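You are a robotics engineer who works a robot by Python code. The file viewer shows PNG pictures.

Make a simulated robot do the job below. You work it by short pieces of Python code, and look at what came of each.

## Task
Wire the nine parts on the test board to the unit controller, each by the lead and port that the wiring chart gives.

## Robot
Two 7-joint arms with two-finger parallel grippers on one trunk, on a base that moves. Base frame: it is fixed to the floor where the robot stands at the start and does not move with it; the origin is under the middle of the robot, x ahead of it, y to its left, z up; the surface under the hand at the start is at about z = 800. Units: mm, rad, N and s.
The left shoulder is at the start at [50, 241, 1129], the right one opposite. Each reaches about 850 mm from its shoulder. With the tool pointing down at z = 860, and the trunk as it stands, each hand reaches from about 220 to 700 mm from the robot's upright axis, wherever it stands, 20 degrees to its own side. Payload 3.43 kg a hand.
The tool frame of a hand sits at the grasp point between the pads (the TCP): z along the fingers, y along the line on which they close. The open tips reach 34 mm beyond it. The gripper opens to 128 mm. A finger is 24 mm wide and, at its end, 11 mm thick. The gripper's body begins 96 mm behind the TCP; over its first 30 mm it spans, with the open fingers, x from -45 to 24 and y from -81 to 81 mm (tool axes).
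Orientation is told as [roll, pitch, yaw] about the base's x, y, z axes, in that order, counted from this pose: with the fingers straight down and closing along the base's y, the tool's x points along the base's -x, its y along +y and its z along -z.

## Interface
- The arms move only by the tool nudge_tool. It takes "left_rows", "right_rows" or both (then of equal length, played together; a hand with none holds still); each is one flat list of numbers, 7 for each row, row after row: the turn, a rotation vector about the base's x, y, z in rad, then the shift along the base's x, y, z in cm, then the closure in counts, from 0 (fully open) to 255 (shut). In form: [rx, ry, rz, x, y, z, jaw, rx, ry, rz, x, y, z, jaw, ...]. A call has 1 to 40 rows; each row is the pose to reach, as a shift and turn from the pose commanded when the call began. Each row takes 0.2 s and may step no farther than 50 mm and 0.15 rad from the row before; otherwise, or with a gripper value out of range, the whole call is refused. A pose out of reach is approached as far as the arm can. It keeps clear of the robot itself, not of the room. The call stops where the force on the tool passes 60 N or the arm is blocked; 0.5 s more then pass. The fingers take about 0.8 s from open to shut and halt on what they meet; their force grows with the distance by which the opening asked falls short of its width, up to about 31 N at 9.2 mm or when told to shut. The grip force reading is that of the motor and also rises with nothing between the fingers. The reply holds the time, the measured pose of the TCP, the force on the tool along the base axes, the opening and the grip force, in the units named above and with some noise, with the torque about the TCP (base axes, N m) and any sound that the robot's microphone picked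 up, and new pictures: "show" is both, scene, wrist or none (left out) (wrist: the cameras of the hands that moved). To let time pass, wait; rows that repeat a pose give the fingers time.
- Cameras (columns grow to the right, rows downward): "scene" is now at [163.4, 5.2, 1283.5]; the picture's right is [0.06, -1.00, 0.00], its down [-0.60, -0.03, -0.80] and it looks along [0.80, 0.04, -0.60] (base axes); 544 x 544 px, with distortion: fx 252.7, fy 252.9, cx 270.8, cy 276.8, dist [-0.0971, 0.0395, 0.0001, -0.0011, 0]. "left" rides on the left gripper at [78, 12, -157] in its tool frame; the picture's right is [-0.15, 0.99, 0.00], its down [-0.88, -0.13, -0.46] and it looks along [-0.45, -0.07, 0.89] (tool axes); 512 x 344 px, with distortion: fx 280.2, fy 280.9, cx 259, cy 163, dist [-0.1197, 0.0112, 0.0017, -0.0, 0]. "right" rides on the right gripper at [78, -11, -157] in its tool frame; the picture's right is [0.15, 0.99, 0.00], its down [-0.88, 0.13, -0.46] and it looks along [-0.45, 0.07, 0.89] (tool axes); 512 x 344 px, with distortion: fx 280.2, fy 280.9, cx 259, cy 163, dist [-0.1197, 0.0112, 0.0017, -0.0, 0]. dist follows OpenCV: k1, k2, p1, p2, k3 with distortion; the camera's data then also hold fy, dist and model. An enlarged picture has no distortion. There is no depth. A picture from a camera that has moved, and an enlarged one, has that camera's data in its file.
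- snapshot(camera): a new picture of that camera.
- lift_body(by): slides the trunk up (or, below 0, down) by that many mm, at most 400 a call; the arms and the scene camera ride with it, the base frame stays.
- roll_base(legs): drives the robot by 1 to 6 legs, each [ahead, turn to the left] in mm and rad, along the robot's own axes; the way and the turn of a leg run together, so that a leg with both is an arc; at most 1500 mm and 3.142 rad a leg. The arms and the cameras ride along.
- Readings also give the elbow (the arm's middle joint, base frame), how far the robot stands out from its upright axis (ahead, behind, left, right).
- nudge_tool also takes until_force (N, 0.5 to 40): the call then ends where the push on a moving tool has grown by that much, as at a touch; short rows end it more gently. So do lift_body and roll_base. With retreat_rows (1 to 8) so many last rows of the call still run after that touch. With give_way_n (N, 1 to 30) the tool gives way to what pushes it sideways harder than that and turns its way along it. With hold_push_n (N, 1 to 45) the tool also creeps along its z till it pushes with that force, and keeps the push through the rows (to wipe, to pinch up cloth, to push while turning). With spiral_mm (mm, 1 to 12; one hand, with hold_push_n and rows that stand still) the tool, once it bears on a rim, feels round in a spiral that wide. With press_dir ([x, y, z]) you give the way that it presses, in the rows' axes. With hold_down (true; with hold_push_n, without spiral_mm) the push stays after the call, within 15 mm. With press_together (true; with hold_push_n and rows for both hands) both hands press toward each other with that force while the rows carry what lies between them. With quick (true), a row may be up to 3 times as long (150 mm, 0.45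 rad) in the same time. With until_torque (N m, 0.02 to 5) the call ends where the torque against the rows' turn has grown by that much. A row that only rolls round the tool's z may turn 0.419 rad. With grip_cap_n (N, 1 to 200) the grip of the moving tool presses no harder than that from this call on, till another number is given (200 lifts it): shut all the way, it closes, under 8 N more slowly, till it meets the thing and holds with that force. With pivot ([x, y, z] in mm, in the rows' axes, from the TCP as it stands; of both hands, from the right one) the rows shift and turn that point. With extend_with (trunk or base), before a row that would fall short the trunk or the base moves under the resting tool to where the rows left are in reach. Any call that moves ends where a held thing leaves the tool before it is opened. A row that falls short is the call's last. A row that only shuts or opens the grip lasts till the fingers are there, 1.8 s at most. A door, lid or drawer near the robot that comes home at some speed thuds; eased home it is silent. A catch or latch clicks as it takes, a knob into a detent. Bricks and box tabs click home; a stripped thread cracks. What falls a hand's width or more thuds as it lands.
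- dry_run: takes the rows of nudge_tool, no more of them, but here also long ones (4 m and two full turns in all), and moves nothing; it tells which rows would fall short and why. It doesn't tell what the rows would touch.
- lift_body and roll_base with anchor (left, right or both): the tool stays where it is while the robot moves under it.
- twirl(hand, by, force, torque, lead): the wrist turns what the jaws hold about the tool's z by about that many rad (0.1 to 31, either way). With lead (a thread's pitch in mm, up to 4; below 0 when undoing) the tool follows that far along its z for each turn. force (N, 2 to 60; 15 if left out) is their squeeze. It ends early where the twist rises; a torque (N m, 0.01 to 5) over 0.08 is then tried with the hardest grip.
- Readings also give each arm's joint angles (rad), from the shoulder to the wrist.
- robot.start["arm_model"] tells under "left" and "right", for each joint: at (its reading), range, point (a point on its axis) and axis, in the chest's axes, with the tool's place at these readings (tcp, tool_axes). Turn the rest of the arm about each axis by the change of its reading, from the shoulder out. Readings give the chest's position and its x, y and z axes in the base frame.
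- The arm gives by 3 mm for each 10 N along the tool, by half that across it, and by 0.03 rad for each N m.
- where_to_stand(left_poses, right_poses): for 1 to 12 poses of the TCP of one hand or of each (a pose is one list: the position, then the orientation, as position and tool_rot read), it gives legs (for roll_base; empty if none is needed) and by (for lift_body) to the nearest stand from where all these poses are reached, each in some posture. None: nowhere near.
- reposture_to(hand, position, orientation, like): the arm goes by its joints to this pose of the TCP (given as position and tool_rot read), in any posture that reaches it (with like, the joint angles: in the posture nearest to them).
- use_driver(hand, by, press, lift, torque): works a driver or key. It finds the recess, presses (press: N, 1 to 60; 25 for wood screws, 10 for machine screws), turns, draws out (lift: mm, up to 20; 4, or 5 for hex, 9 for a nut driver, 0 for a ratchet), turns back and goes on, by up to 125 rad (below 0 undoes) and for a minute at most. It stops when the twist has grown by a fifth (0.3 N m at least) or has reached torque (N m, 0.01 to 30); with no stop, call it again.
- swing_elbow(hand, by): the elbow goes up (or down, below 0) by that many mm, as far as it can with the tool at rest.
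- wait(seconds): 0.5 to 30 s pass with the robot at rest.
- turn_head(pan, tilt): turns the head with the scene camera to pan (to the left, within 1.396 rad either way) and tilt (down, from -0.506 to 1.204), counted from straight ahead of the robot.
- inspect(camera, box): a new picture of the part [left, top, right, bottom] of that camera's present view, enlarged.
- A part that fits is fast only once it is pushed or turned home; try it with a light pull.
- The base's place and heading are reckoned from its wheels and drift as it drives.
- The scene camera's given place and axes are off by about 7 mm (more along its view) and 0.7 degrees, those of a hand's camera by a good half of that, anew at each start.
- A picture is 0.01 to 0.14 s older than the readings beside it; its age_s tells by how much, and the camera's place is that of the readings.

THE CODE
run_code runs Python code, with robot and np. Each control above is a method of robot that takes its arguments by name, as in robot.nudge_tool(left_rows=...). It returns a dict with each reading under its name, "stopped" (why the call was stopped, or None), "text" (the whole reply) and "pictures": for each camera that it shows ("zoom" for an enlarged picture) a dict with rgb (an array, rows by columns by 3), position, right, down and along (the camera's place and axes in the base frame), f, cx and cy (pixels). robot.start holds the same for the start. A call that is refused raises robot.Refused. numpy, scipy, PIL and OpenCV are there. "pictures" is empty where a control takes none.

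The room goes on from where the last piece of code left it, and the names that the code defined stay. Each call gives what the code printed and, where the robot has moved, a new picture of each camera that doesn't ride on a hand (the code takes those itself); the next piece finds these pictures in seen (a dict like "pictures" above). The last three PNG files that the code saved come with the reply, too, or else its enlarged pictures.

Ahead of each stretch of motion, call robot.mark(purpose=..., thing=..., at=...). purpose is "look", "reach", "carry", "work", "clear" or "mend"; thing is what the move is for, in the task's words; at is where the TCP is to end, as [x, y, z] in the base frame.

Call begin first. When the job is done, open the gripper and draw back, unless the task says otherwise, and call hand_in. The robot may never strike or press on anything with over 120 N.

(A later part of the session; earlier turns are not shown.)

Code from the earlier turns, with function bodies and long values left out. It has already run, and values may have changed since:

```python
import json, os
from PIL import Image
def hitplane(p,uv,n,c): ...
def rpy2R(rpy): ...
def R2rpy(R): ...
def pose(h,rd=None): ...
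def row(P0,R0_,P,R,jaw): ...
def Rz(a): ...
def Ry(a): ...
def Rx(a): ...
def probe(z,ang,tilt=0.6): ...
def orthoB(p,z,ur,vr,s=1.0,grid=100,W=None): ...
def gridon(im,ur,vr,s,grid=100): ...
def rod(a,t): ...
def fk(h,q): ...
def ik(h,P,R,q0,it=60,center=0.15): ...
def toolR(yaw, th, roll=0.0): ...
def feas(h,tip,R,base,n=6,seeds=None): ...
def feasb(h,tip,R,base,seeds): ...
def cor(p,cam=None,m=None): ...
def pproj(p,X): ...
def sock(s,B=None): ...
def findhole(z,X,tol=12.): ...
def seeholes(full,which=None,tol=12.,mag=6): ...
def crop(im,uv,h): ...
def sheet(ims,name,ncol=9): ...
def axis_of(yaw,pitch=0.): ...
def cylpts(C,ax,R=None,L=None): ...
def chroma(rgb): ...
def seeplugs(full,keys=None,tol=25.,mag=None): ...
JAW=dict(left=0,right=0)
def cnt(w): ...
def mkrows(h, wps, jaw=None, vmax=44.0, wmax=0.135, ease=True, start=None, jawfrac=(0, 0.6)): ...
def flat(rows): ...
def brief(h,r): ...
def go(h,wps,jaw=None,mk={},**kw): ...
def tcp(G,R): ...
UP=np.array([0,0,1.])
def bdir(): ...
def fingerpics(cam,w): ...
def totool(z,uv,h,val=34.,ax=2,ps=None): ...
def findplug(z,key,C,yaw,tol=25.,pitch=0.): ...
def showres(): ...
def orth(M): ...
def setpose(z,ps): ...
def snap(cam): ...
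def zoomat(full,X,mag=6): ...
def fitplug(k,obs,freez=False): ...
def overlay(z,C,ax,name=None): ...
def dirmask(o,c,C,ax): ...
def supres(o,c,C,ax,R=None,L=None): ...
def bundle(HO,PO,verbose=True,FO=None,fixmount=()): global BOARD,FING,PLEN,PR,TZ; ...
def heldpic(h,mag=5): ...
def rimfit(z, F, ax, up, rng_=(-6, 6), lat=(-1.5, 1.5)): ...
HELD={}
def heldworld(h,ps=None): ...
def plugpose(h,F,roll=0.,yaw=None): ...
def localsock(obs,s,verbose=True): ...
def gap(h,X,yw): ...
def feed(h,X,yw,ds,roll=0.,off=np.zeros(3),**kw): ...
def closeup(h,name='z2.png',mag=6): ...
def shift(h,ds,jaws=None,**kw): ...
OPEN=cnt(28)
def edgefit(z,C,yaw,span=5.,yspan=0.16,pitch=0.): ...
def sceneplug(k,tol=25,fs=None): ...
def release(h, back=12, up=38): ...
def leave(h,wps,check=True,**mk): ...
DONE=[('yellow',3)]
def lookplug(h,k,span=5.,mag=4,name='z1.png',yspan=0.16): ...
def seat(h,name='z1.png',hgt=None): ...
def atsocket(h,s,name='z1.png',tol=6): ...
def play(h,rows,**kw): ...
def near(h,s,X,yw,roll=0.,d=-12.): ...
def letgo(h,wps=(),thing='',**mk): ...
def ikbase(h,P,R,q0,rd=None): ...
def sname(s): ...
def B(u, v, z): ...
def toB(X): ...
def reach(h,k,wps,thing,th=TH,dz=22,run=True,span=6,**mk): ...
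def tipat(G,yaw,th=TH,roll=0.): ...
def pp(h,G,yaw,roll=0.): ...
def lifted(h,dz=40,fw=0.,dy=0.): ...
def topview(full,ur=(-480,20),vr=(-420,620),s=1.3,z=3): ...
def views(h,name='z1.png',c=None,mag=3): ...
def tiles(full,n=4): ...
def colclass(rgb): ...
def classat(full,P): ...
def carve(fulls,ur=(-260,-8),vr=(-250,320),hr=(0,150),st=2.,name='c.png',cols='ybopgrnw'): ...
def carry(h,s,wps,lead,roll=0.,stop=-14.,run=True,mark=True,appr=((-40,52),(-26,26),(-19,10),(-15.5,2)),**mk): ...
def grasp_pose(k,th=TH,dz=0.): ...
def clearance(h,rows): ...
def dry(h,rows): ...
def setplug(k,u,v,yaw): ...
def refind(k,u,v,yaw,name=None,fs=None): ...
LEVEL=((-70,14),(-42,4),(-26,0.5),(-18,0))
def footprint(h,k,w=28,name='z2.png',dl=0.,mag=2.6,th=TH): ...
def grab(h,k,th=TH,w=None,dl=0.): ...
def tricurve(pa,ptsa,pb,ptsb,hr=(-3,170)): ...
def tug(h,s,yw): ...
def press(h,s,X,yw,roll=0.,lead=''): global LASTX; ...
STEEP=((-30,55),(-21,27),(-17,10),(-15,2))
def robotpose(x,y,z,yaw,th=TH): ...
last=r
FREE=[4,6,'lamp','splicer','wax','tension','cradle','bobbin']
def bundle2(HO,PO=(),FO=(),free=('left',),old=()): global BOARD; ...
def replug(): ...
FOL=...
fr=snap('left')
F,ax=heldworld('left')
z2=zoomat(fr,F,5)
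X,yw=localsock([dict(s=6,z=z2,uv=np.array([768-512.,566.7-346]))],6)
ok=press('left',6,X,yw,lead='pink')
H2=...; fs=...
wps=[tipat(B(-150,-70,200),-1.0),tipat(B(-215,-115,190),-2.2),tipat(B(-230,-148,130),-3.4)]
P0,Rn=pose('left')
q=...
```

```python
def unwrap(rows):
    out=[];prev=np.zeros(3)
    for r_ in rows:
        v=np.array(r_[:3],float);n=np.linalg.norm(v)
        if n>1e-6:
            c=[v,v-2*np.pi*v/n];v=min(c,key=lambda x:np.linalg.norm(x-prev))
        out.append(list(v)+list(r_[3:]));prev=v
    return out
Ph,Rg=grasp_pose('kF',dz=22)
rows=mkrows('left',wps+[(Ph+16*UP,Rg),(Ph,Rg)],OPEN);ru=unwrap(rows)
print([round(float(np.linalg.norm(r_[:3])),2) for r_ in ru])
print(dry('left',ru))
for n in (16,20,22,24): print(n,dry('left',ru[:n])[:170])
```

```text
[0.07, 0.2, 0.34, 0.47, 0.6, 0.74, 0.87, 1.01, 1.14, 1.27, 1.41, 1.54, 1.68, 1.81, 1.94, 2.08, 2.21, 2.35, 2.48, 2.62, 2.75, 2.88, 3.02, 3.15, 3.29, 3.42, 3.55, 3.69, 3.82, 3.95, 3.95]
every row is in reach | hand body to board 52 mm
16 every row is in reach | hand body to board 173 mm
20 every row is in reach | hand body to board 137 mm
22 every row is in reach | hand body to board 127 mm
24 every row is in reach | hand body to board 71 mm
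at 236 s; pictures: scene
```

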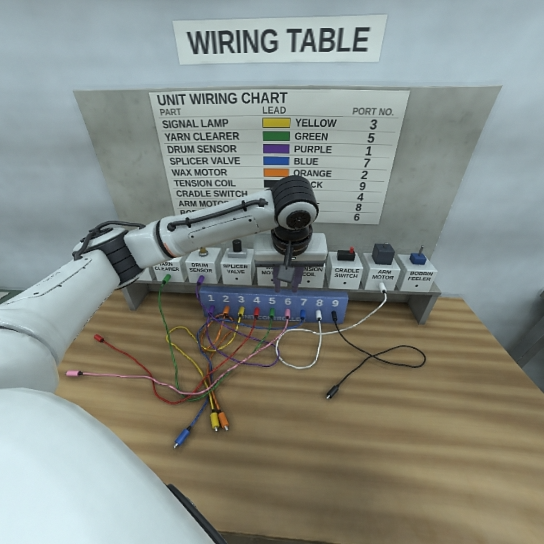

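```python
def flat(rows): return [float(x) for r_ in unwrap(rows) for x in r_]
wps=[tipat(B(-150,-70,200),-1.0),tipat(B(-215,-115,185),-2.3),tipat(B(-232,-148,115),-3.6)]
_=reach('left','kF',wps,'black lead, second plug',wmax=0.145)
fr=snap('right');zr=zoomat(fr,B(-110,-240,110),3)
sheet([zoomat(snap('scene'),B(-130,-220,90),3.5)['rgb']]+([zr['rgb']] if zr else []),'z2.png')
```

```text
32 every row is in reach | hand body to board 53 mm
t 243.0 stopped None left [640.2, -14.9, 856.4] [-0.002, -0.426, 2.33] F [0.1, 0.3, -0.7] w 28.4 gf 0.1 q [1.32, 0.2, -1.52, 0.9, 1.6, -1.79, -2.59] elb [624.0, 195.6, 1118.8] zc 1195.6
  >> left joints allow a turn about the tool's z of: [0.349, -5.585]
   measured - summed command [-2.1 -0.4 -0.6]
kF moved along -1.5 side 0.8 yaw 0.006 score 1.15 [630.7  -4.6 807. ] 133.6
at 243 s; pictures: scene, z1.png, z2.png
```

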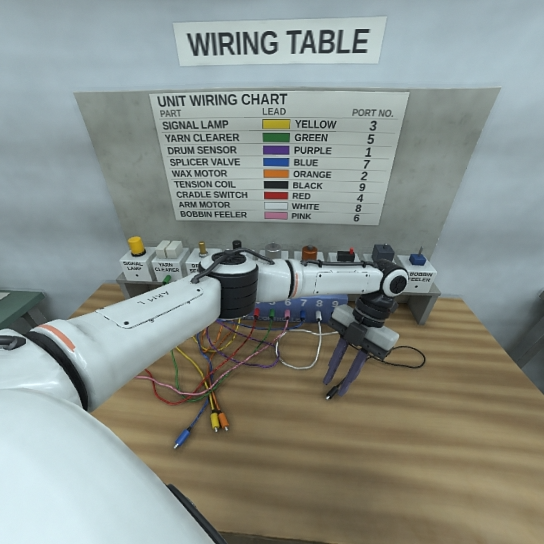

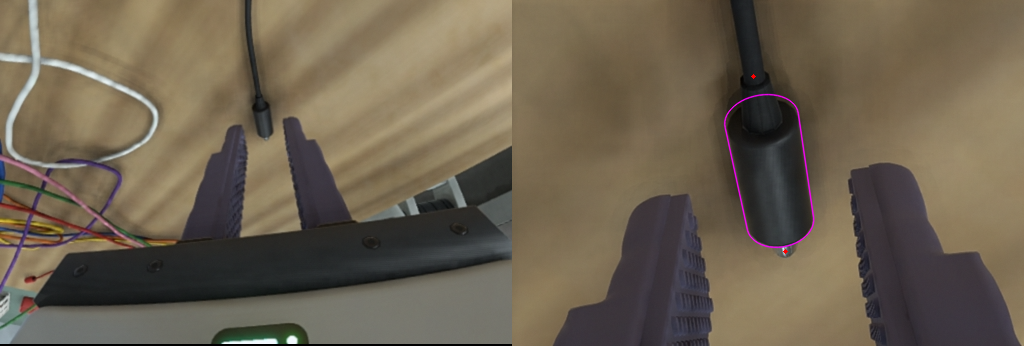

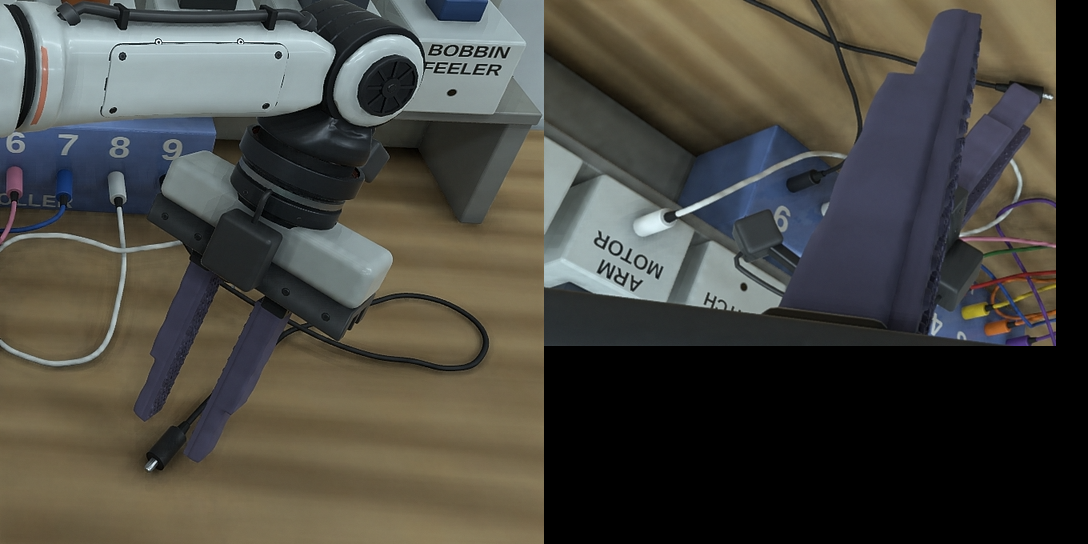

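```python
r=grab('left','kF');ok=seat('left');Image.fromarray(HELD['left']['im']).save('z1.png')
if ok:
    wps=[lifted('left',60,5,0.03),pp('left',B(-240,-150,200),-3.45),pp('left',B(-235,-130,265),-2.4),pp('left',B(-195,-105,250),-1.1),pp('left',B(-125,-96,195),-0.15)]
    res=carry('left','tension',wps,'black',appr=LEVEL,vmax=42,wmax=0.145)
```

```text
t 245.2 stopped None left [642.5, -15.3, 836.5] [0.005, -0.445, 2.328] F [-0.3, -0.1, 0.6] w 12.6 gf 30.7 q [1.29, 0.16, -1.53, 0.81, 1.58, -1.77, -2.65] elb [616.7, 190.6, 1111.2] zc 1195.6
  >> left joints allow a turn about the tool's z of: [0.349, -5.585]
   measured - summed command [-1.1  0.2  0. ]
front face 16.6 mm ahead of tip centre, lateral 0.25, score 1.08, axis 1.2 above tip centre (reading 1.2)
36 every row is in reach | hand body to board 50 mm
t 252.7 stopped None left [811.0, 39.2, 979.8] [0.001, -0.445, -0.083] F [-0.3, -0.1, -0.7] w 12.6 gf 31.1 q [1.7, 0.7, -1.76, 1.58, 1.23, -1.42, 1.48] elb [670.4, 343.9, 1223.6] zc 1193.1
  >> left joints allow a turn about the tool's z of: [4.538, -1.571]
   measured - summed command [-1.8 -0.5 -1.6]
[('splicer', 2.3), ('wax', 1.7), ('tension', 1.3), ('cradle', 1.1)]
socket shift u,v,z 0.45 -0.95 -1.48 yaw -0.0013  n=4 rms 0.25
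front face rel. socket: along -15.09 side 0.23 up -0.15 | axis yaw 0.001 pitch -0.000
slip of rim: along -0.7 side -0.25 score 1.21
at 253 s; pictures: scene, z1.png
```

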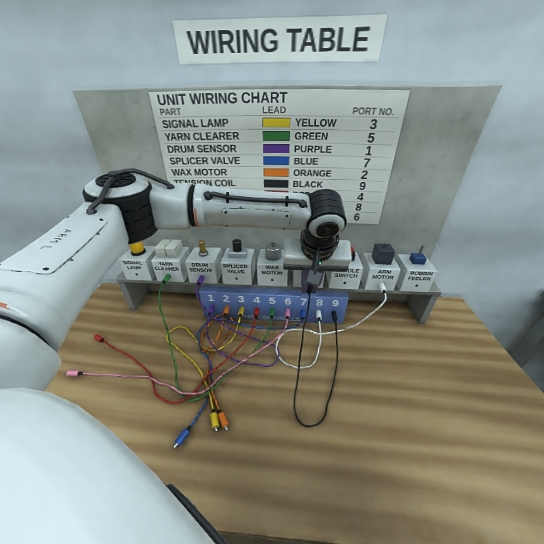

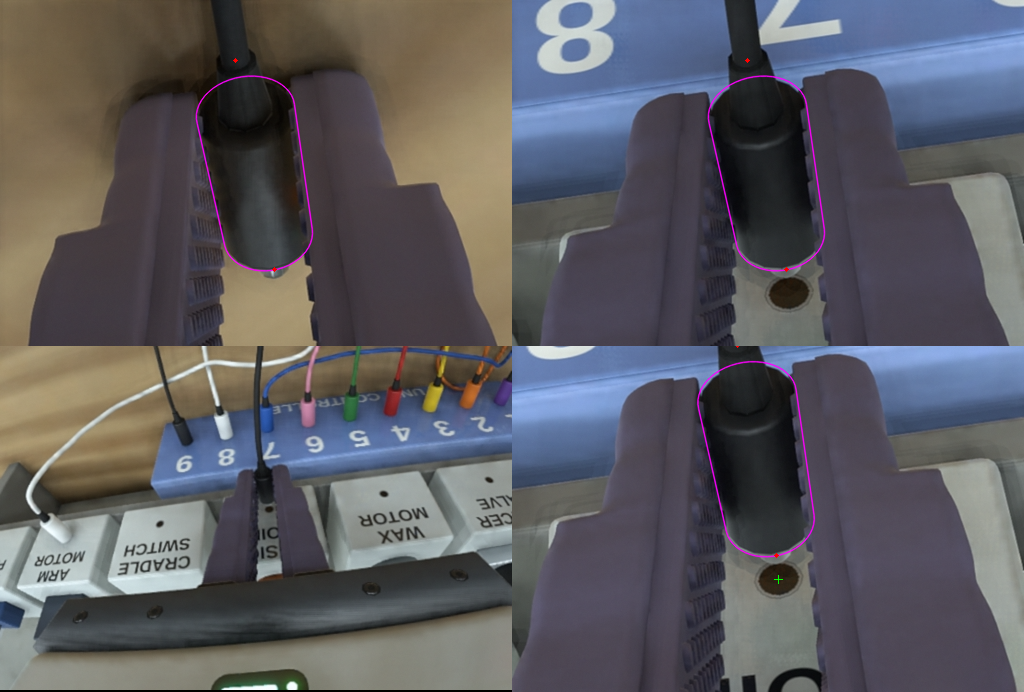

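```python
X,yw,obs,sl=res;H2+=obs
ok=press('left','tension',X,yw,lead='black')
if ok:
    DONE.append(('black','tension'));FREE.remove('tension')
    r=letgo('left',[tipat(B(-66,-75,220),0.08)],'black lead, plug in the tension coil')
    wps=[tipat(B(-140,200,240),0.6),tipat(B(-215,450,165),1.4)]
    _=reach('left','nN',wps,'pink lead, second plug',span=5)
```

```text
front face rel. socket: along -15.09 side 0.23 up -0.15 | axis yaw 0.001 pitch -0.000
t 255.7 stopped None left [826.3, 38.5, 981.0] [0.003, -0.43, -0.085] F [-10.3, 1.3, 0.5] w 12.6 gf 31.3 q [1.69, 0.69, -1.74, 1.5, 1.25, -1.4, 1.41] elb [671.6, 338.2, 1219.5] zc 1192.9
  >> left joints allow a turn about the tool's z of: [4.363, -1.571]
  >> heard: snap
   measured - summed command [-7.   0.7 -0.5]
front face rel. socket: along -0.23 side 0.82 up 0.59 | axis yaw -0.000 pitch -0.015
t 256.6 stopped None left [826.6, 39.1, 981.0] [-0.002, -0.447, -0.082] F [3.3, 0.0, -1.1] w 12.6 gf 31.1 q [1.7, 0.7, -1.76, 1.52, 1.23, -1.39, 1.44] elb [671.7, 338.7, 1225.6] zc 1194.8
  >> left joints allow a turn about the tool's z of: [4.363, -1.571]
   measured - summed command [ 1.2  0.7 -0.5]
socket shift u,v,z 0.56 0.36 -0.22 yaw 0.0004  n=3 rms 0.18
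front face rel. socket: along 0.42 side 0.03 up -0.14 | axis yaw -0.001 pitch 0.002
pushed 10.4 N, pull 2.5 N (last 3.3), depth 0.42
6 every row is in reach | hand body to board 109 mm
t 258.3 stopped None left [776.6, 61.7, 1049.2] [0.002, -0.433, -0.008] F [-0.2, -0.2, -0.5] w 28.4 gf 0.1 q [1.85, 0.75, -1.72, 1.71, 1.34, -1.59, 1.58] elb [666.2, 362.9, 1255.2] zc 1192.3
  >> left joints allow a turn about the tool's z of: [4.538, -1.396]
   measured - summed command [-0.4  0.8 -2.1]
20 every row is in reach | hand body to board 148 mm
t 262.6 stopped None left [676.8, 609.7, 860.9] [0.004, -0.436, 1.569] F [0.5, 0.1, 0.8] w 28.4 gf 0.1 q [1.38, 2.01, -1.87, 1.95, 1.1, -1.38, 2.28] elb [442.6, 643.4, 1208.5] zc 1193.2
  >> left joints allow a turn about the tool's z of: [5.411, -0.698]
   measured - summed command [-0.  -0.   0.9]
nN moved along 0.0 side -0.8 yaw 0.006 score 1.44 [677.3 626.1 807. ] 89.7
at 263 s; pictures: scene, z2.png, z1.png
```

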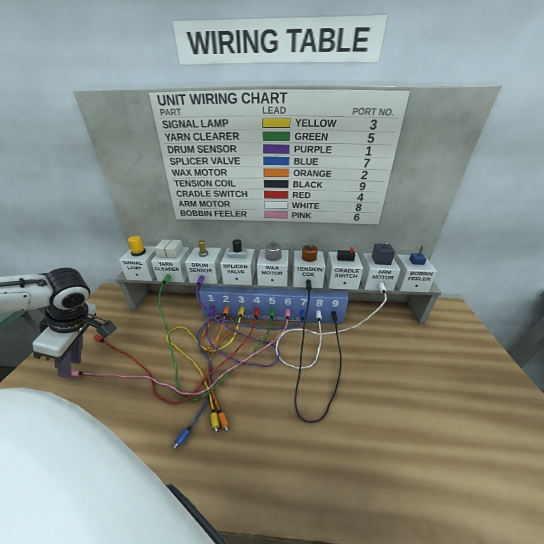

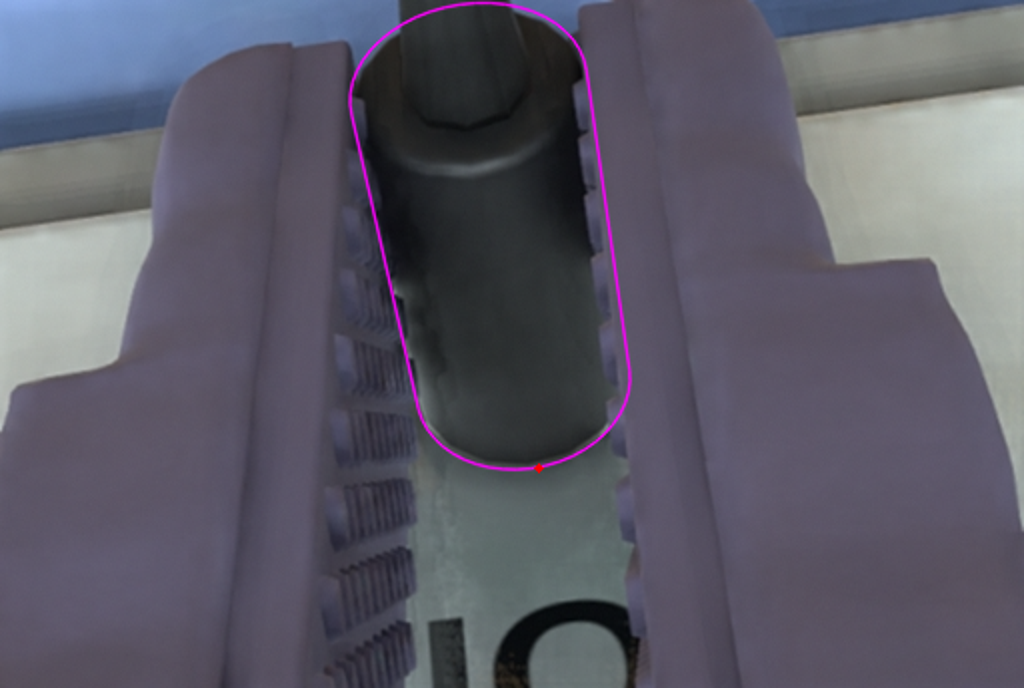

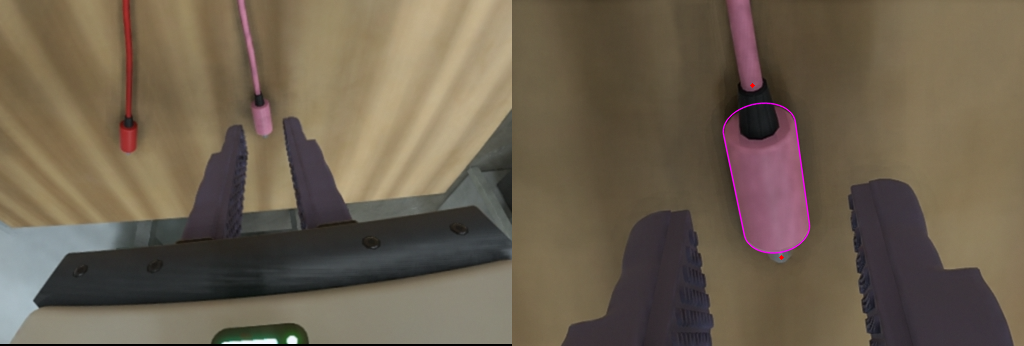

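```python
r=grab('left','nN');ok=seat('left');Image.fromarray(HELD['left']['im']).save('z1.png')
if ok:
    ro=np.radians(-38)
    wps=[pp('left',B(-226,478,40),1.62),pp('left',B(-210,350,190),1.35),pp('left',B(-185,130,295),0.85),pp('left',B(-190,-120,290),0.3,ro*0.5),pp('left',B(-145,-340,210),0.03,ro)]
    res=carry('left','bobbin',wps,'pink',roll=ro,appr=LEVEL,vmax=42,run=False)
    q=np.array(last['left_joint angles'])
    for w in wps+[plugpose('left',sock('bobbin')+6*bdir()[0],ro)]:
        q,e,mg,pts=ikbase('left',*w,q);print(q.round(2).tolist(),round(e,1),mg.min().round(2))
```

```text
t 264.5 stopped None left [676.7, 612.5, 835.7] [-0.003, -0.431, 1.562] F [-0.7, -0.3, 3.4] w 12.7 gf 31.1 q [1.36, 1.98, -1.93, 1.92, 1.08, -1.3, 2.31] elb [454.0, 640.2, 1207.0] zc 1193.2
  >> left joints allow a turn about the tool's z of: [5.411, -0.698]
   measured - summed command [-0.5  1.9  0.7]
front face 13.1 mm ahead of tip centre, lateral 0.00, score 0.75, axis 1.9 above tip centre (reading 2.2)
31 left hand would fall short: row 20, 21, 22, 23, 24, 25, 26, 27, 28, 29, 30, 31 (row 20: joint 1, 2 at its end (1 is at the shoulder); short by 44.0 mm and 0.07 rad; another posture of the arm reaches the last pose; with extend_with the robot looks for a place from which the rows are in reach) | hand body to board 51 mm
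[0.79, 1.99, -1.46, 1.99, 1.24, -1.18, 2.38] 0.0 0.53
[0.46, 2.17, -0.66, 2.28, 1.59, -1.43, 2.31] 0.0 0.23
[-0.25, 2.32, 0.53, 2.17, 1.94, -1.58, 2.26] 0.0 0.24
[-0.72, 2.56, 1.08, 2.1, 1.64, -1.3, 2.33] 0.0 0.01
[-1.15, 2.57, 1.17, 1.73, 1.07, -0.89, 2.39] 191.2 0.0
[-1.15, 2.57, 0.95, 1.19, 1.43, -0.48, 1.92] 353.7 0.0
at 265 s; pictures: scene, z1.png
```

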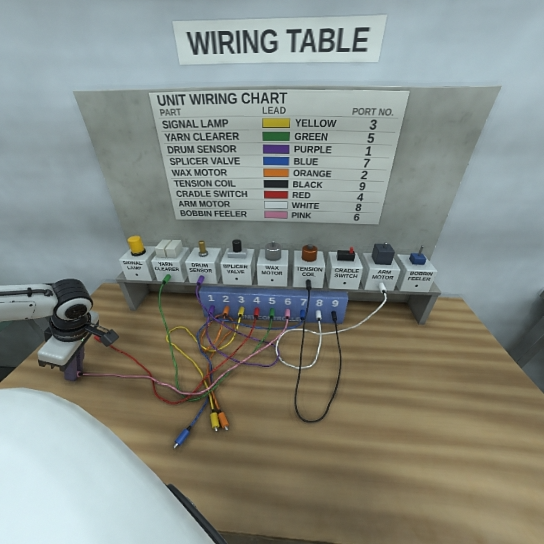

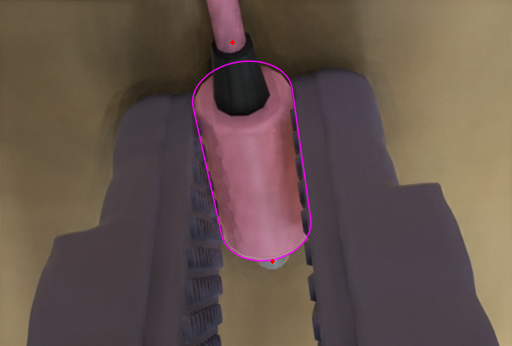

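```python
def carryrows(h,s,wps,roll,appr,stop=-14.,**mk):
    ub,vb=bdir();X=sock(s);P0,Rn=pose(h)
    rows=mkrows(h,list(wps)+[plugpose(h,X+appr[0][0]*ub+appr[0][1]*UP,roll)],**mk)
    return rows+[row(P0,Rn,*plugpose(h,X+d*ub+z_*UP,roll),JAW[h]) for d,z_ in list(appr[1:])+[(stop,0),(stop,0),(6,0)]]
def mkw(u1,h1,y1,ro): return [pp('left',B(-226,478,40),1.62),pp('left',B(-200,370,175),1.25),pp('left',B(u1,150,h1),y1),pp('left',B(u1-10,-120,h1),0.2,ro*0.5),pp('left',B(-135,-340,200),0.03,ro)]
for u1,h1,y1 in [(-165,270,0.6),(-150,240,0.5),(-165,240,0.85),(-185,240,0.6),(-140,270,0.4)]:
    for ro in (-0.62,-0.78):
        print(u1,h1,y1,ro,dry('left',carryrows('left','bobbin',mkw(u1,h1,y1,ro),ro,LEVEL,vmax=42))[:150])
```

```text
-165 270 0.6 -0.62 left hand would fall short: row 20, 21, 22, 23, 24, 25, 26, 27, 28, 29, 30, 31, 32 (row 20: joint 1, 2 at its end (1 is at the shoulder); short by 19.
-165 270 0.6 -0.78 left hand would fall short: row 21, 22, 23, 24, 25, 26, 27, 28, 29, 30, 31, 32 (row 21: joint 1, 2 at its end (1 is at the shoulder); short by 21.0 mm
-150 240 0.5 -0.62 every row is in reach | hand body to board 31 mm
-150 240 0.5 -0.78 every row is in reach | hand body to board 31 mm
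-165 240 0.85 -0.62 left hand would fall short: row 19, 20, 21, 22, 23, 24, 25, 26, 27, 28, 29, 30, 31 (row 19: joint 1, 2 at its end (1 is at the shoulder); short by 8.0
-165 240 0.85 -0.78 left hand would fall short: row 20, 21, 22, 23, 24, 25, 26, 27, 28, 29, 30, 31 (row 20: joint 1, 2 at its end (1 is at the shoulder); short by 18.0 mm
-185 240 0.6 -0.62 left hand would fall short: row 19, 20, 21, 22, 23, 24, 25, 26, 27, 28, 29, 30, 31 (row 19: joint 1, 2 at its end (1 is at the shoulder); short by 20.
-185 240 0.6 -0.78 left hand would fall short: row 20, 21, 22, 23, 24, 25, 26, 27, 28, 29, 30, 31 (row 20: joint 1, 2 at its end (1 is at the shoulder); short by 29.0 mm
-140 270 0.4 -0.62 left hand would fall short: row 21, 22, 23, 24, 25, 26, 27, 28, 29, 30, 31, 32 (row 21: joint 1, 2 at its end (1 is at the shoulder); short by 43.0 mm
-140 270 0.4 -0.78 left hand would fall short: row 21, 22, 23, 24, 25, 26, 27, 28, 29, 30, 31, 32 (row 21: joint 1, 2 at its end (1 is at the shoulder); short by 9.0 mm
at 265 s; pictures: scene
```

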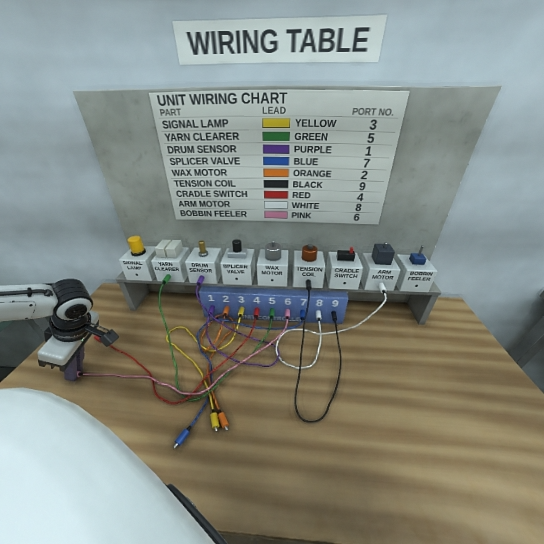

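```python
ro=-0.66
def mkw(u1,h1,y1,ro): return [pp('left',B(-226,478,38),1.62),pp('left',B(-200,375,135),1.2),pp('left',B(u1,160,h1),y1),pp('left',B(-160,-110,250),0.15,ro*0.5),pp('left',B(-135,-340,205),0.03,ro)]
T=[dry('left',carryrows('left','bobbin',mkw(u1,h1,y1,ro),ro,LEVEL,vmax=42))[:60] for u1,h1,y1 in [(-160,200,0.5),(-170,210,0.55),(-160,215,0.5),(-175,200,0.6)]];print(T)
if all('every row' in t for t in T[:3]):
    res=carry('left','bobbin',mkw(-160,200,0.5,ro),'pink',roll=ro,appr=LEVEL,vmax=42)
```

```text
['every row is in reach | hand body to board 31 mm', 'every row is in reach | hand body to board 31 mm', 'every row is in reach | hand body to board 31 mm', 'every row is in reach | hand body to board 31 mm']
30 every row is in reach | hand body to board 51 mm
t 270.7 stopped None left [793.9, -227.3, 975.7] [-0.714, -0.335, 0.202] F [-0.3, -0.6, 0.3] w 12.6 gf 30.5 q [1.38, 0.23, -1.39, 1.0, 0.99, -0.88, 1.59] elb [635.3, 203.3, 1142.5] zc 1198.4
  >> left joints allow a turn about the tool's z of: [4.712, -2.094]
   measured - summed command [-0.3  1.4  1.5]
[]
socket shift u,v,z 0.00 0.00 0.00 yaw 0.0000  n=0 rms nan
front face rel. socket: along -13.64 side -0.49 up 0.98 | axis yaw 0.007 pitch 0.001
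slip of rim: along 0.0 side 0.00 score 0.50
at 271 s; pictures: scene, z1.png
```

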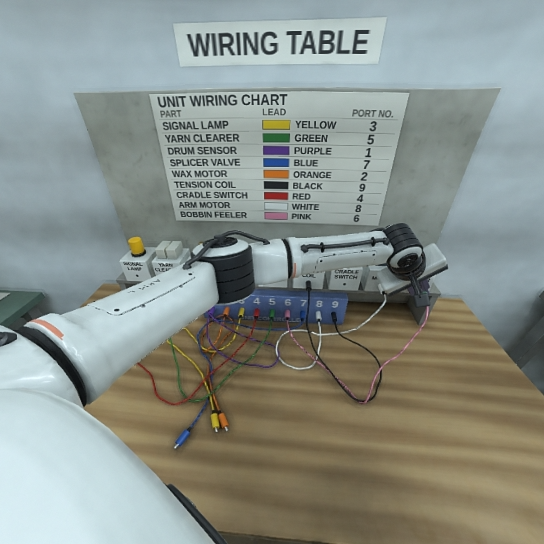

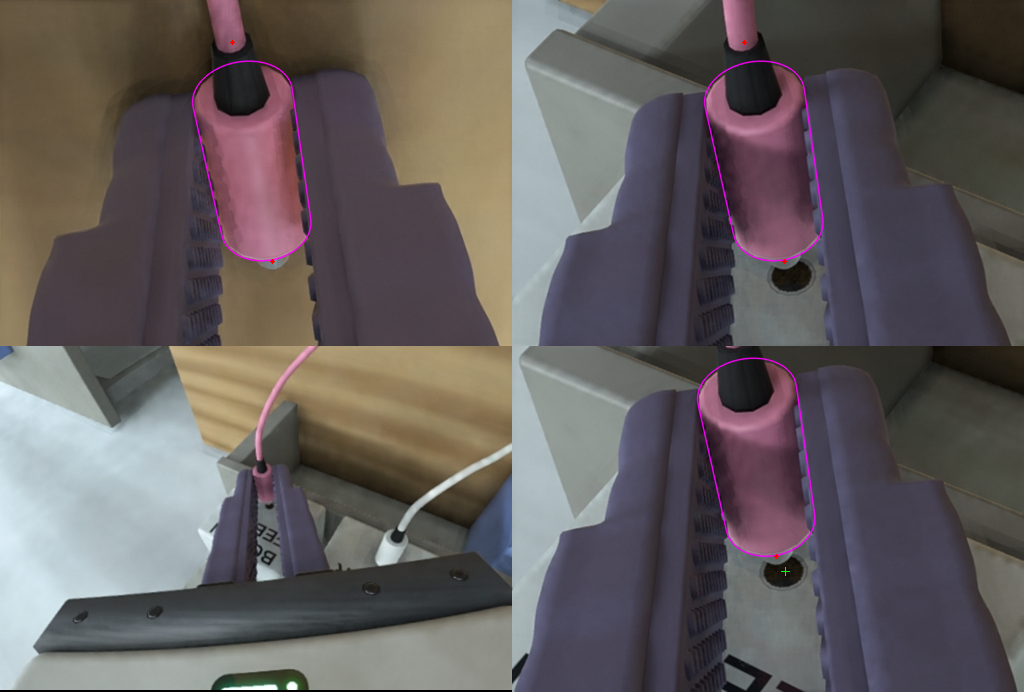

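```python
fr=snap('left');F,ax=heldworld('left');z2=zoomat(fr,F,5)
X,yw=localsock([dict(s='bobbin',z=z2,uv=np.array([783.5-512.,572-346]))],'bobbin')
ok=press('left','bobbin',X,yw,roll=ro,lead='pink')
if ok:
    DONE.append(('pink','bobbin'));FREE.remove('bobbin')
    r=letgo('left',[tipat(B(-80,-335,235),0.0,roll=ro*0.85)],'pink lead, plug in the bobbin feeler')
    fs=snap('scene');Image.fromarray(topview(fs,vr=(-520,600))).save('o.png')
    fr=snap('right');Image.fromarray(fr['rgb']).resize((1024,688),Image.BICUBIC).save('r.png')
```

```text
socket shift u,v,z 0.39 -0.23 0.10 yaw 0.0000  n=1 rms 0.01
front face rel. socket: along -14.03 side -0.26 up 0.88 | axis yaw 0.007 pitch 0.001
t 273.9 stopped None left [807.7, -230.0, 974.5] [-0.699, -0.334, 0.183] F [-9.1, 7.2, 2.5] w 12.6 gf 30.6 q [1.39, 0.19, -1.36, 0.89, 1.06, -0.87, 1.47] elb [629.5, 196.1, 1145.3] zc 1196.3
  >> left joints allow a turn about the tool's z of: [4.538, -2.094]
  >> heard: snap
   measured - summed command [-6.1 -0.   1.1]
front face rel. socket: along -0.42 side -1.90 up -0.69 | axis yaw -0.007 pitch -0.004
t 274.8 stopped None left [807.2, -228.9, 973.8] [-0.713, -0.344, 0.195] F [2.2, -1.2, 2.6] w 12.6 gf 32.0 q [1.38, 0.21, -1.37, 0.92, 1.02, -0.86, 1.52] elb [632.2, 198.5, 1141.9] zc 1196.5
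  >> left joints allow a turn about the tool's z of: [4.538, -2.094]
   measured - summed command [0.9 0.5 0.4]
front face rel. socket: along -0.58 side -0.87 up -0.85 | axis yaw 0.000 pitch 0.009
pushed 9.7 N, pull 2.1 N (last 2.3), depth -0.58
6 every row is in reach | hand body to board 37 mm
t 276.5 stopped None left [742.4, -176.0, 1058.9] [-0.594, -0.361, 0.156] F [-0.8, -0.1, 0.2] w 27.6 gf 0.0 q [1.56, 0.36, -1.39, 1.36, 1.07, -1.23, 1.73] elb [655.3, 239.4, 1191.2] zc 1190.5
  >> left joints allow a turn about the tool's z of: [4.712, -1.92]
   measured - summed command [-1.1  3.4 -1.8]
at 276 s; pictures: scene, z2.png, o.png, r.png
```

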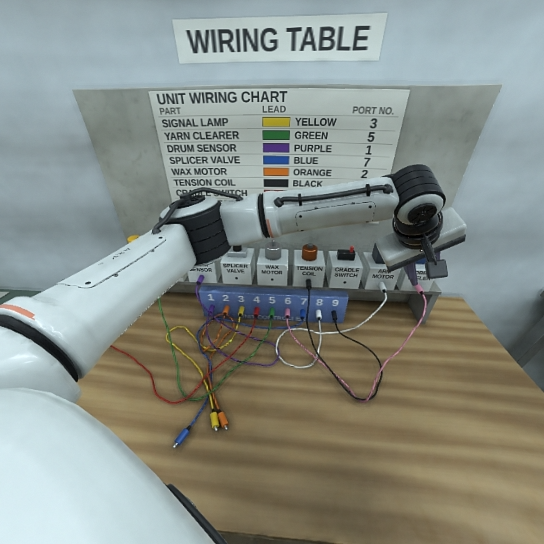

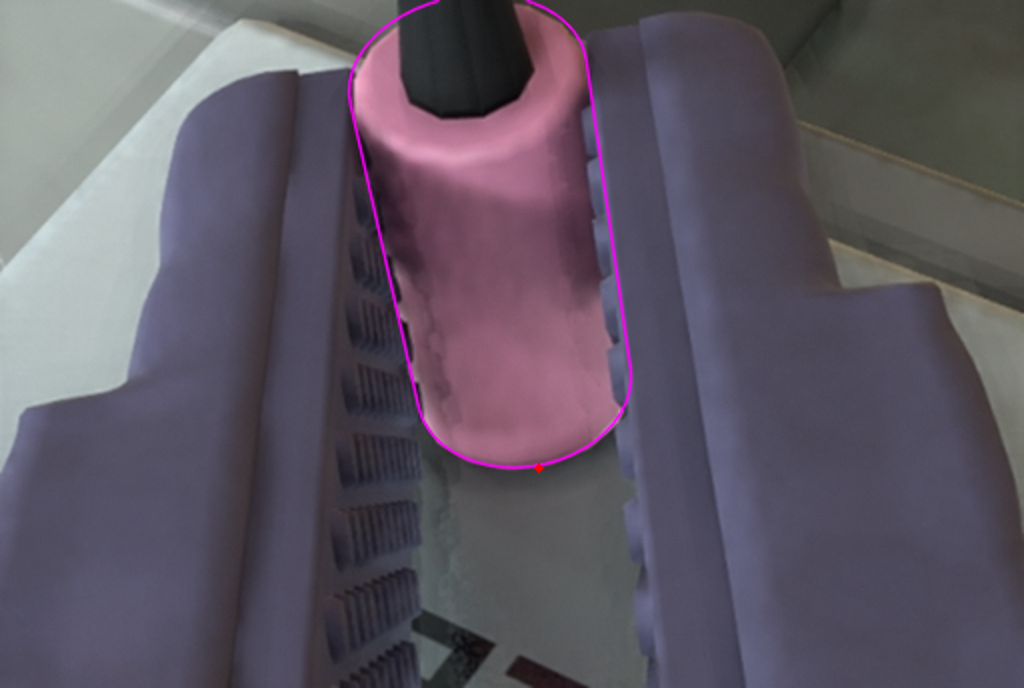

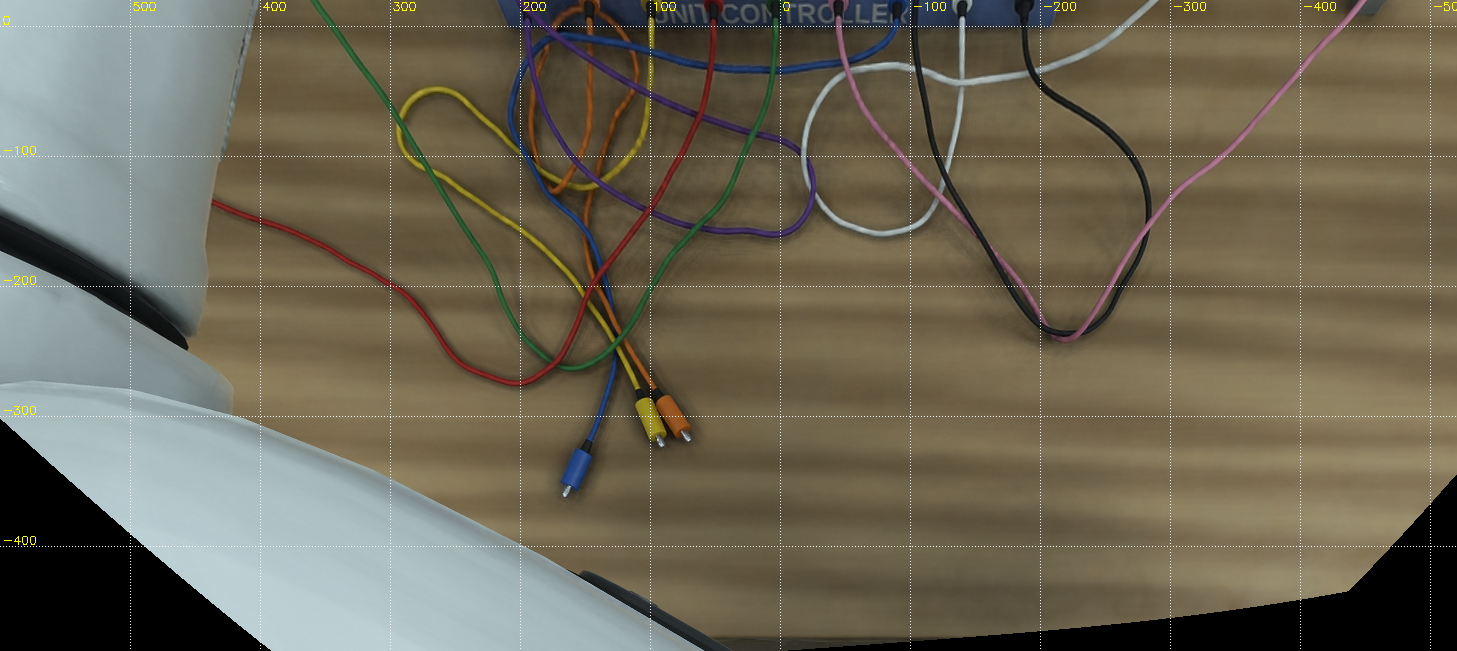

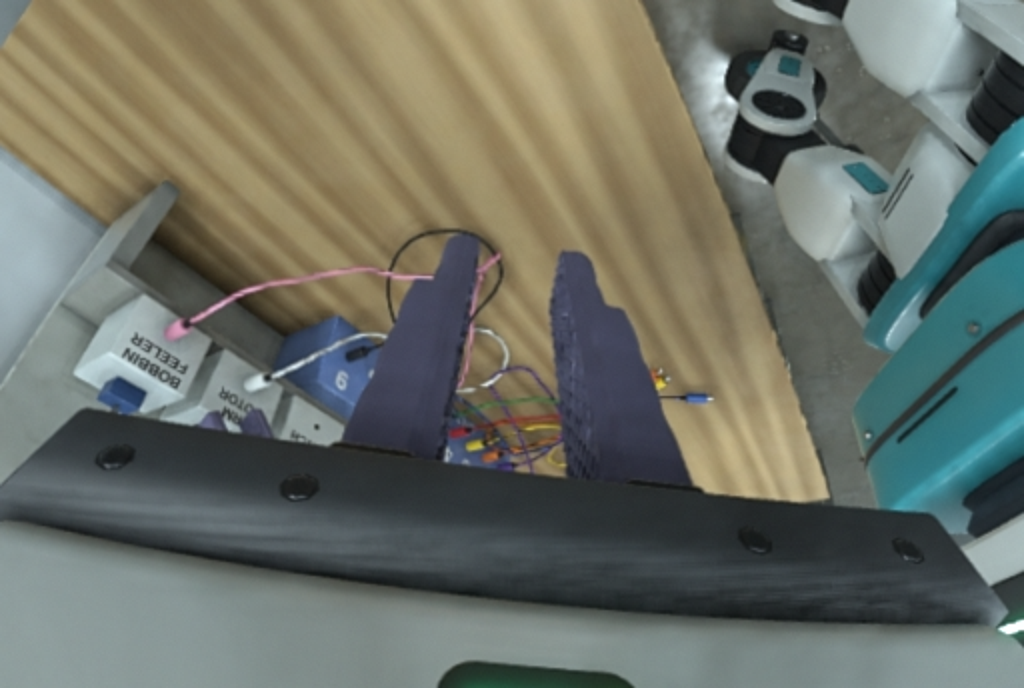

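```python
setplug('rN',-115.3,484.8,66)
wps=[tipat(B(-135,-100,245),0.15,roll=-0.2),tipat(B(-140,170,215),0.5),tipat(B(-125,460,160),1.05)]
_=reach('left','rN',wps,'red lead, second plug',span=5)
```

```text
25 every row is in reach | hand body to board 63 mm
t 281.8 stopped None left [782.7, 607.9, 858.5] [-0.005, -0.434, 1.067] F [-0.4, 0.6, -0.4] w 27.6 gf 0.1 q [1.48, 1.88, -1.9, 1.72, 1.06, -1.19, 1.74] elb [482.5, 628.3, 1192.0] zc 1192.6
  >> left joints allow a turn about the tool's z of: [4.712, -1.396]
   measured - summed command [-0.4  1.5 -1.2]
rN moved along -0.3 side -1.4 yaw 0.000 score 1.99 [790.4 622.5 807. ] 61.3
at 282 s; pictures: scene, z1.png
```

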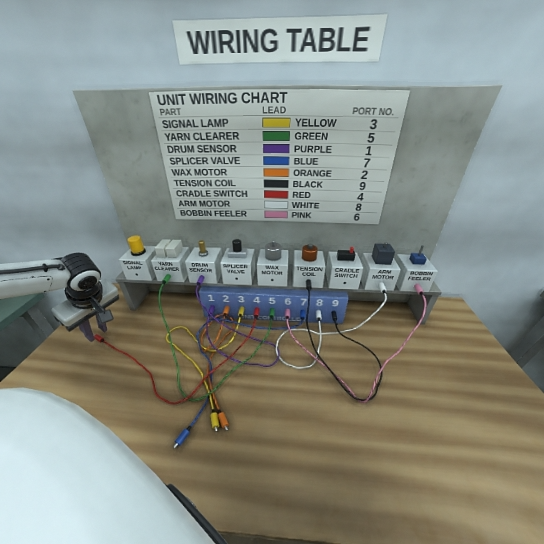

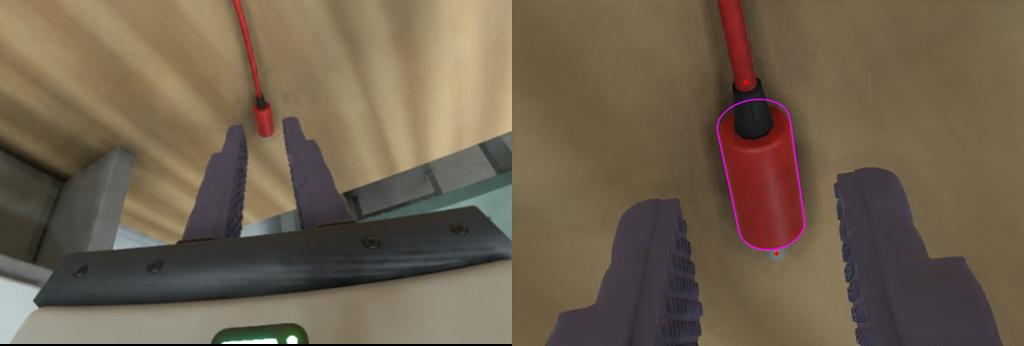

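```python
r=grab('left','rN');ok=seat('left');Image.fromarray(HELD['left']['im']).save('z1.png')
if ok:
    def mkw(u1,h1,y1): return [lifted('left',45,0,0),pp('left',B(-135,400,160),0.85),pp('left',B(u1,170,h1),y1),pp('left',B(-135,-60,250),0.12),pp('left',B(-115,-180,200),0.0)]
    T=[dry('left',carryrows('left','cradle',mkw(*a_),0,LEVEL,vmax=42))[:90] for a_ in [(-140,215,0.4),(-150,225,0.45),(-135,205,0.35)]];print(T)
    if all('every row' in t for t in T): res=carry('left','cradle',mkw(-140,215,0.4),'red',appr=LEVEL,vmax=42)
```

```text
t 283.6 stopped None left [781.5, 608.5, 836.1] [0.003, -0.434, 1.073] F [-0.2, 0.6, 0.7] w 12.3 gf 30.9 q [1.52, 1.84, -2.0, 1.68, 1.05, -1.14, 1.77] elb [487.4, 628.5, 1192.1] zc 1194.6
  >> left joints allow a turn about the tool's z of: [4.887, -1.222]
   measured - summed command [-1.8  1.2 -1. ]
front face 14.9 mm ahead of tip centre, lateral 0.25, score 0.85, axis 1.7 above tip centre (reading 1.7)
['every row is in reach | hand body to board 63 mm', 'every row is in reach | hand body to board 63 mm', 'every row is in reach | hand body to board 63 mm']
27 every row is in reach | hand body to board 63 mm
t 289.1 stopped None left [806.2, -56.9, 980.3] [0.003, -0.435, -0.084] F [0.0, 1.1, 0.8] w 12.2 gf 31.4 q [1.6, 0.39, -1.63, 1.22, 1.18, -1.46, 1.41] elb [659.1, 247.3, 1202.6] zc 1197.9
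  >> left joints allow a turn about the tool's z of: [4.363, -2.443]
   measured - summed command [-1.5 -0.7 -1.7]
[('wax', 0.4)]
socket shift u,v,z -0.39 -0.37 -0.11 yaw 0.0008  n=1 rms 0.02
front face rel. socket: along -13.17 side -1.44 up -0.59 | axis yaw -0.002 pitch 0.001
slip of rim: along -0.3 side 0.00 score 0.85
at 289 s; pictures: scene, z1.png
```

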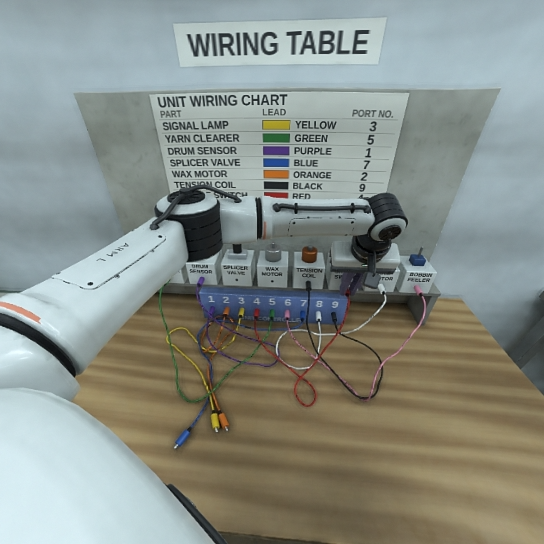

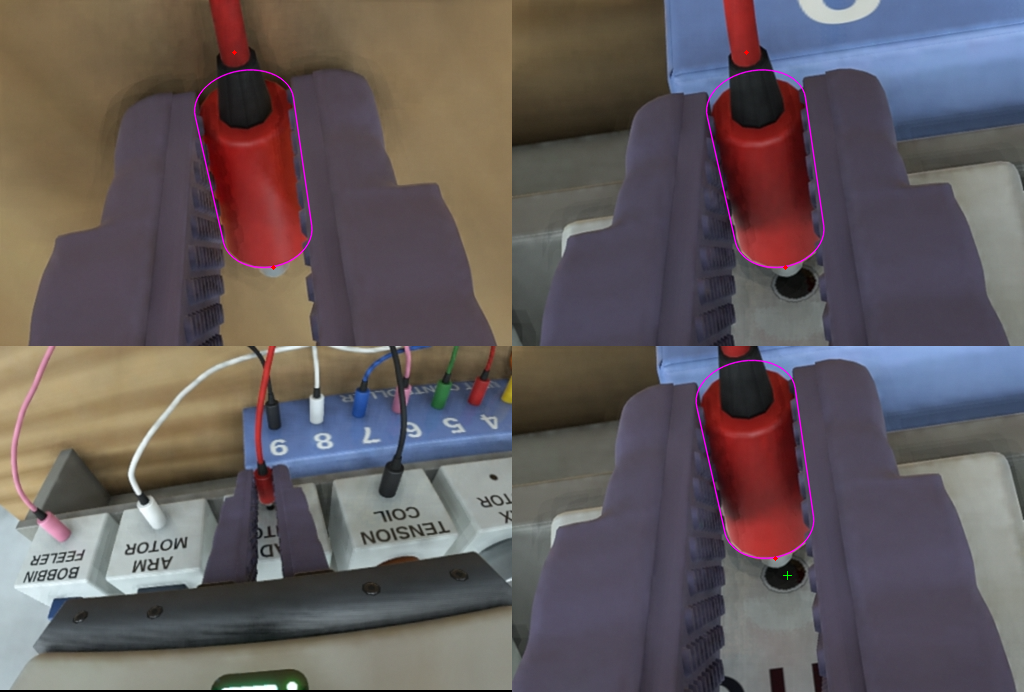

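```python
X,yw,obs,sl=res
fr=snap('left');F,ax=heldworld('left');z2=zoomat(fr,F,5)
X,yw=localsock(obs+[dict(s='cradle',z=z2,uv=np.array([785.3-512.,575.3-346]))],'cradle')
ok=press('left','cradle',X,yw,lead='red')
if ok:
    DONE.append(('red','cradle'));FREE.remove('cradle')
    r=letgo('left',[tipat(B(-68,-175,220),-0.08)],'red lead, plug in the cradle switch')
    fs=snap('scene');os.remove('z2.png')
    Image.fromarray(zoomat(fs,B(-275,120,0),6)['rgb']).resize((1088,1088),Image.BICUBIC).save('z1.png')
    Image.fromarray(zoomat(fs,B(-120,150,40),3.5)['rgb']).resize((1088,1088),Image.BICUBIC).save('z3.png')
    sheet([refind('yL',-307,98,-160,fs=fs),refind('oN',-305,80,-147,fs=fs),refind('bL',-343,156,158,fs=fs)],'z4.png')
```

```text
socket shift u,v,z -0.62 -0.63 0.07 yaw 0.0009  n=2 rms 0.02
front face rel. socket: along -12.93 side -1.18 up -0.77 | axis yaw -0.002 pitch 0.001
t 291.9 stopped None left [817.5, -57.4, 982.0] [0.003, -0.416, -0.087] F [-13.1, 0.5, -1.8] w 12.3 gf 31.5 q [1.6, 0.38, -1.61, 1.15, 1.2, -1.45, 1.35] elb [655.5, 246.1, 1200.6] zc 1197.4
  >> left joints allow a turn about the tool's z of: [4.363, -1.745]
  >> heard: snap
   measured - summed command [-8.7 -0.9 -0.8]
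front face rel. socket: along -2.19 side -0.85 up 0.38 | axis yaw -0.005 pitch -0.018
t 293.0 stopped None left [817.0, -56.1, 981.5] [-0.002, -0.44, -0.085] F [4.2, -3.8, -2.1] w 12.3 gf 30.7 q [1.6, 0.39, -1.62, 1.18, 1.18, -1.45, 1.38] elb [660.2, 246.3, 1204.0] zc 1197.1
  >> left joints allow a turn about the tool's z of: [4.363, -2.443]
   measured - summed command [ 0.2 -0.4 -1.3]
front face rel. socket: along -2.09 side 0.27 up 0.58 | axis yaw -0.005 pitch 0.006
pushed 13.1 N, pull 2.6 N (last 4.5), depth -2.09
6 every row is in reach | hand body to board 110 mm
t 294.8 stopped None left [766.2, -34.4, 1051.3] [-0.005, -0.434, -0.156] F [0.1, -0.1, -0.2] w 28.4 gf 0.0 q [1.73, 0.5, -1.58, 1.46, 1.28, -1.6, 1.43] elb [662.6, 283.3, 1235.9] zc 1191.8
  >> left joints allow a turn about the tool's z of: [4.363, -1.571]
   measured - summed command [-1.9  0.9 -0.8]
yL [-303.7   98.3    7. ] -156.6 score 1.88
oN [-301.6   81.     7. ] -146.7 score 1.75
bL [-342.5  155.3    7. ] 155.1 score 2.12
at 295 s; pictures: scene, z1.png, z3.png, z4.png
```

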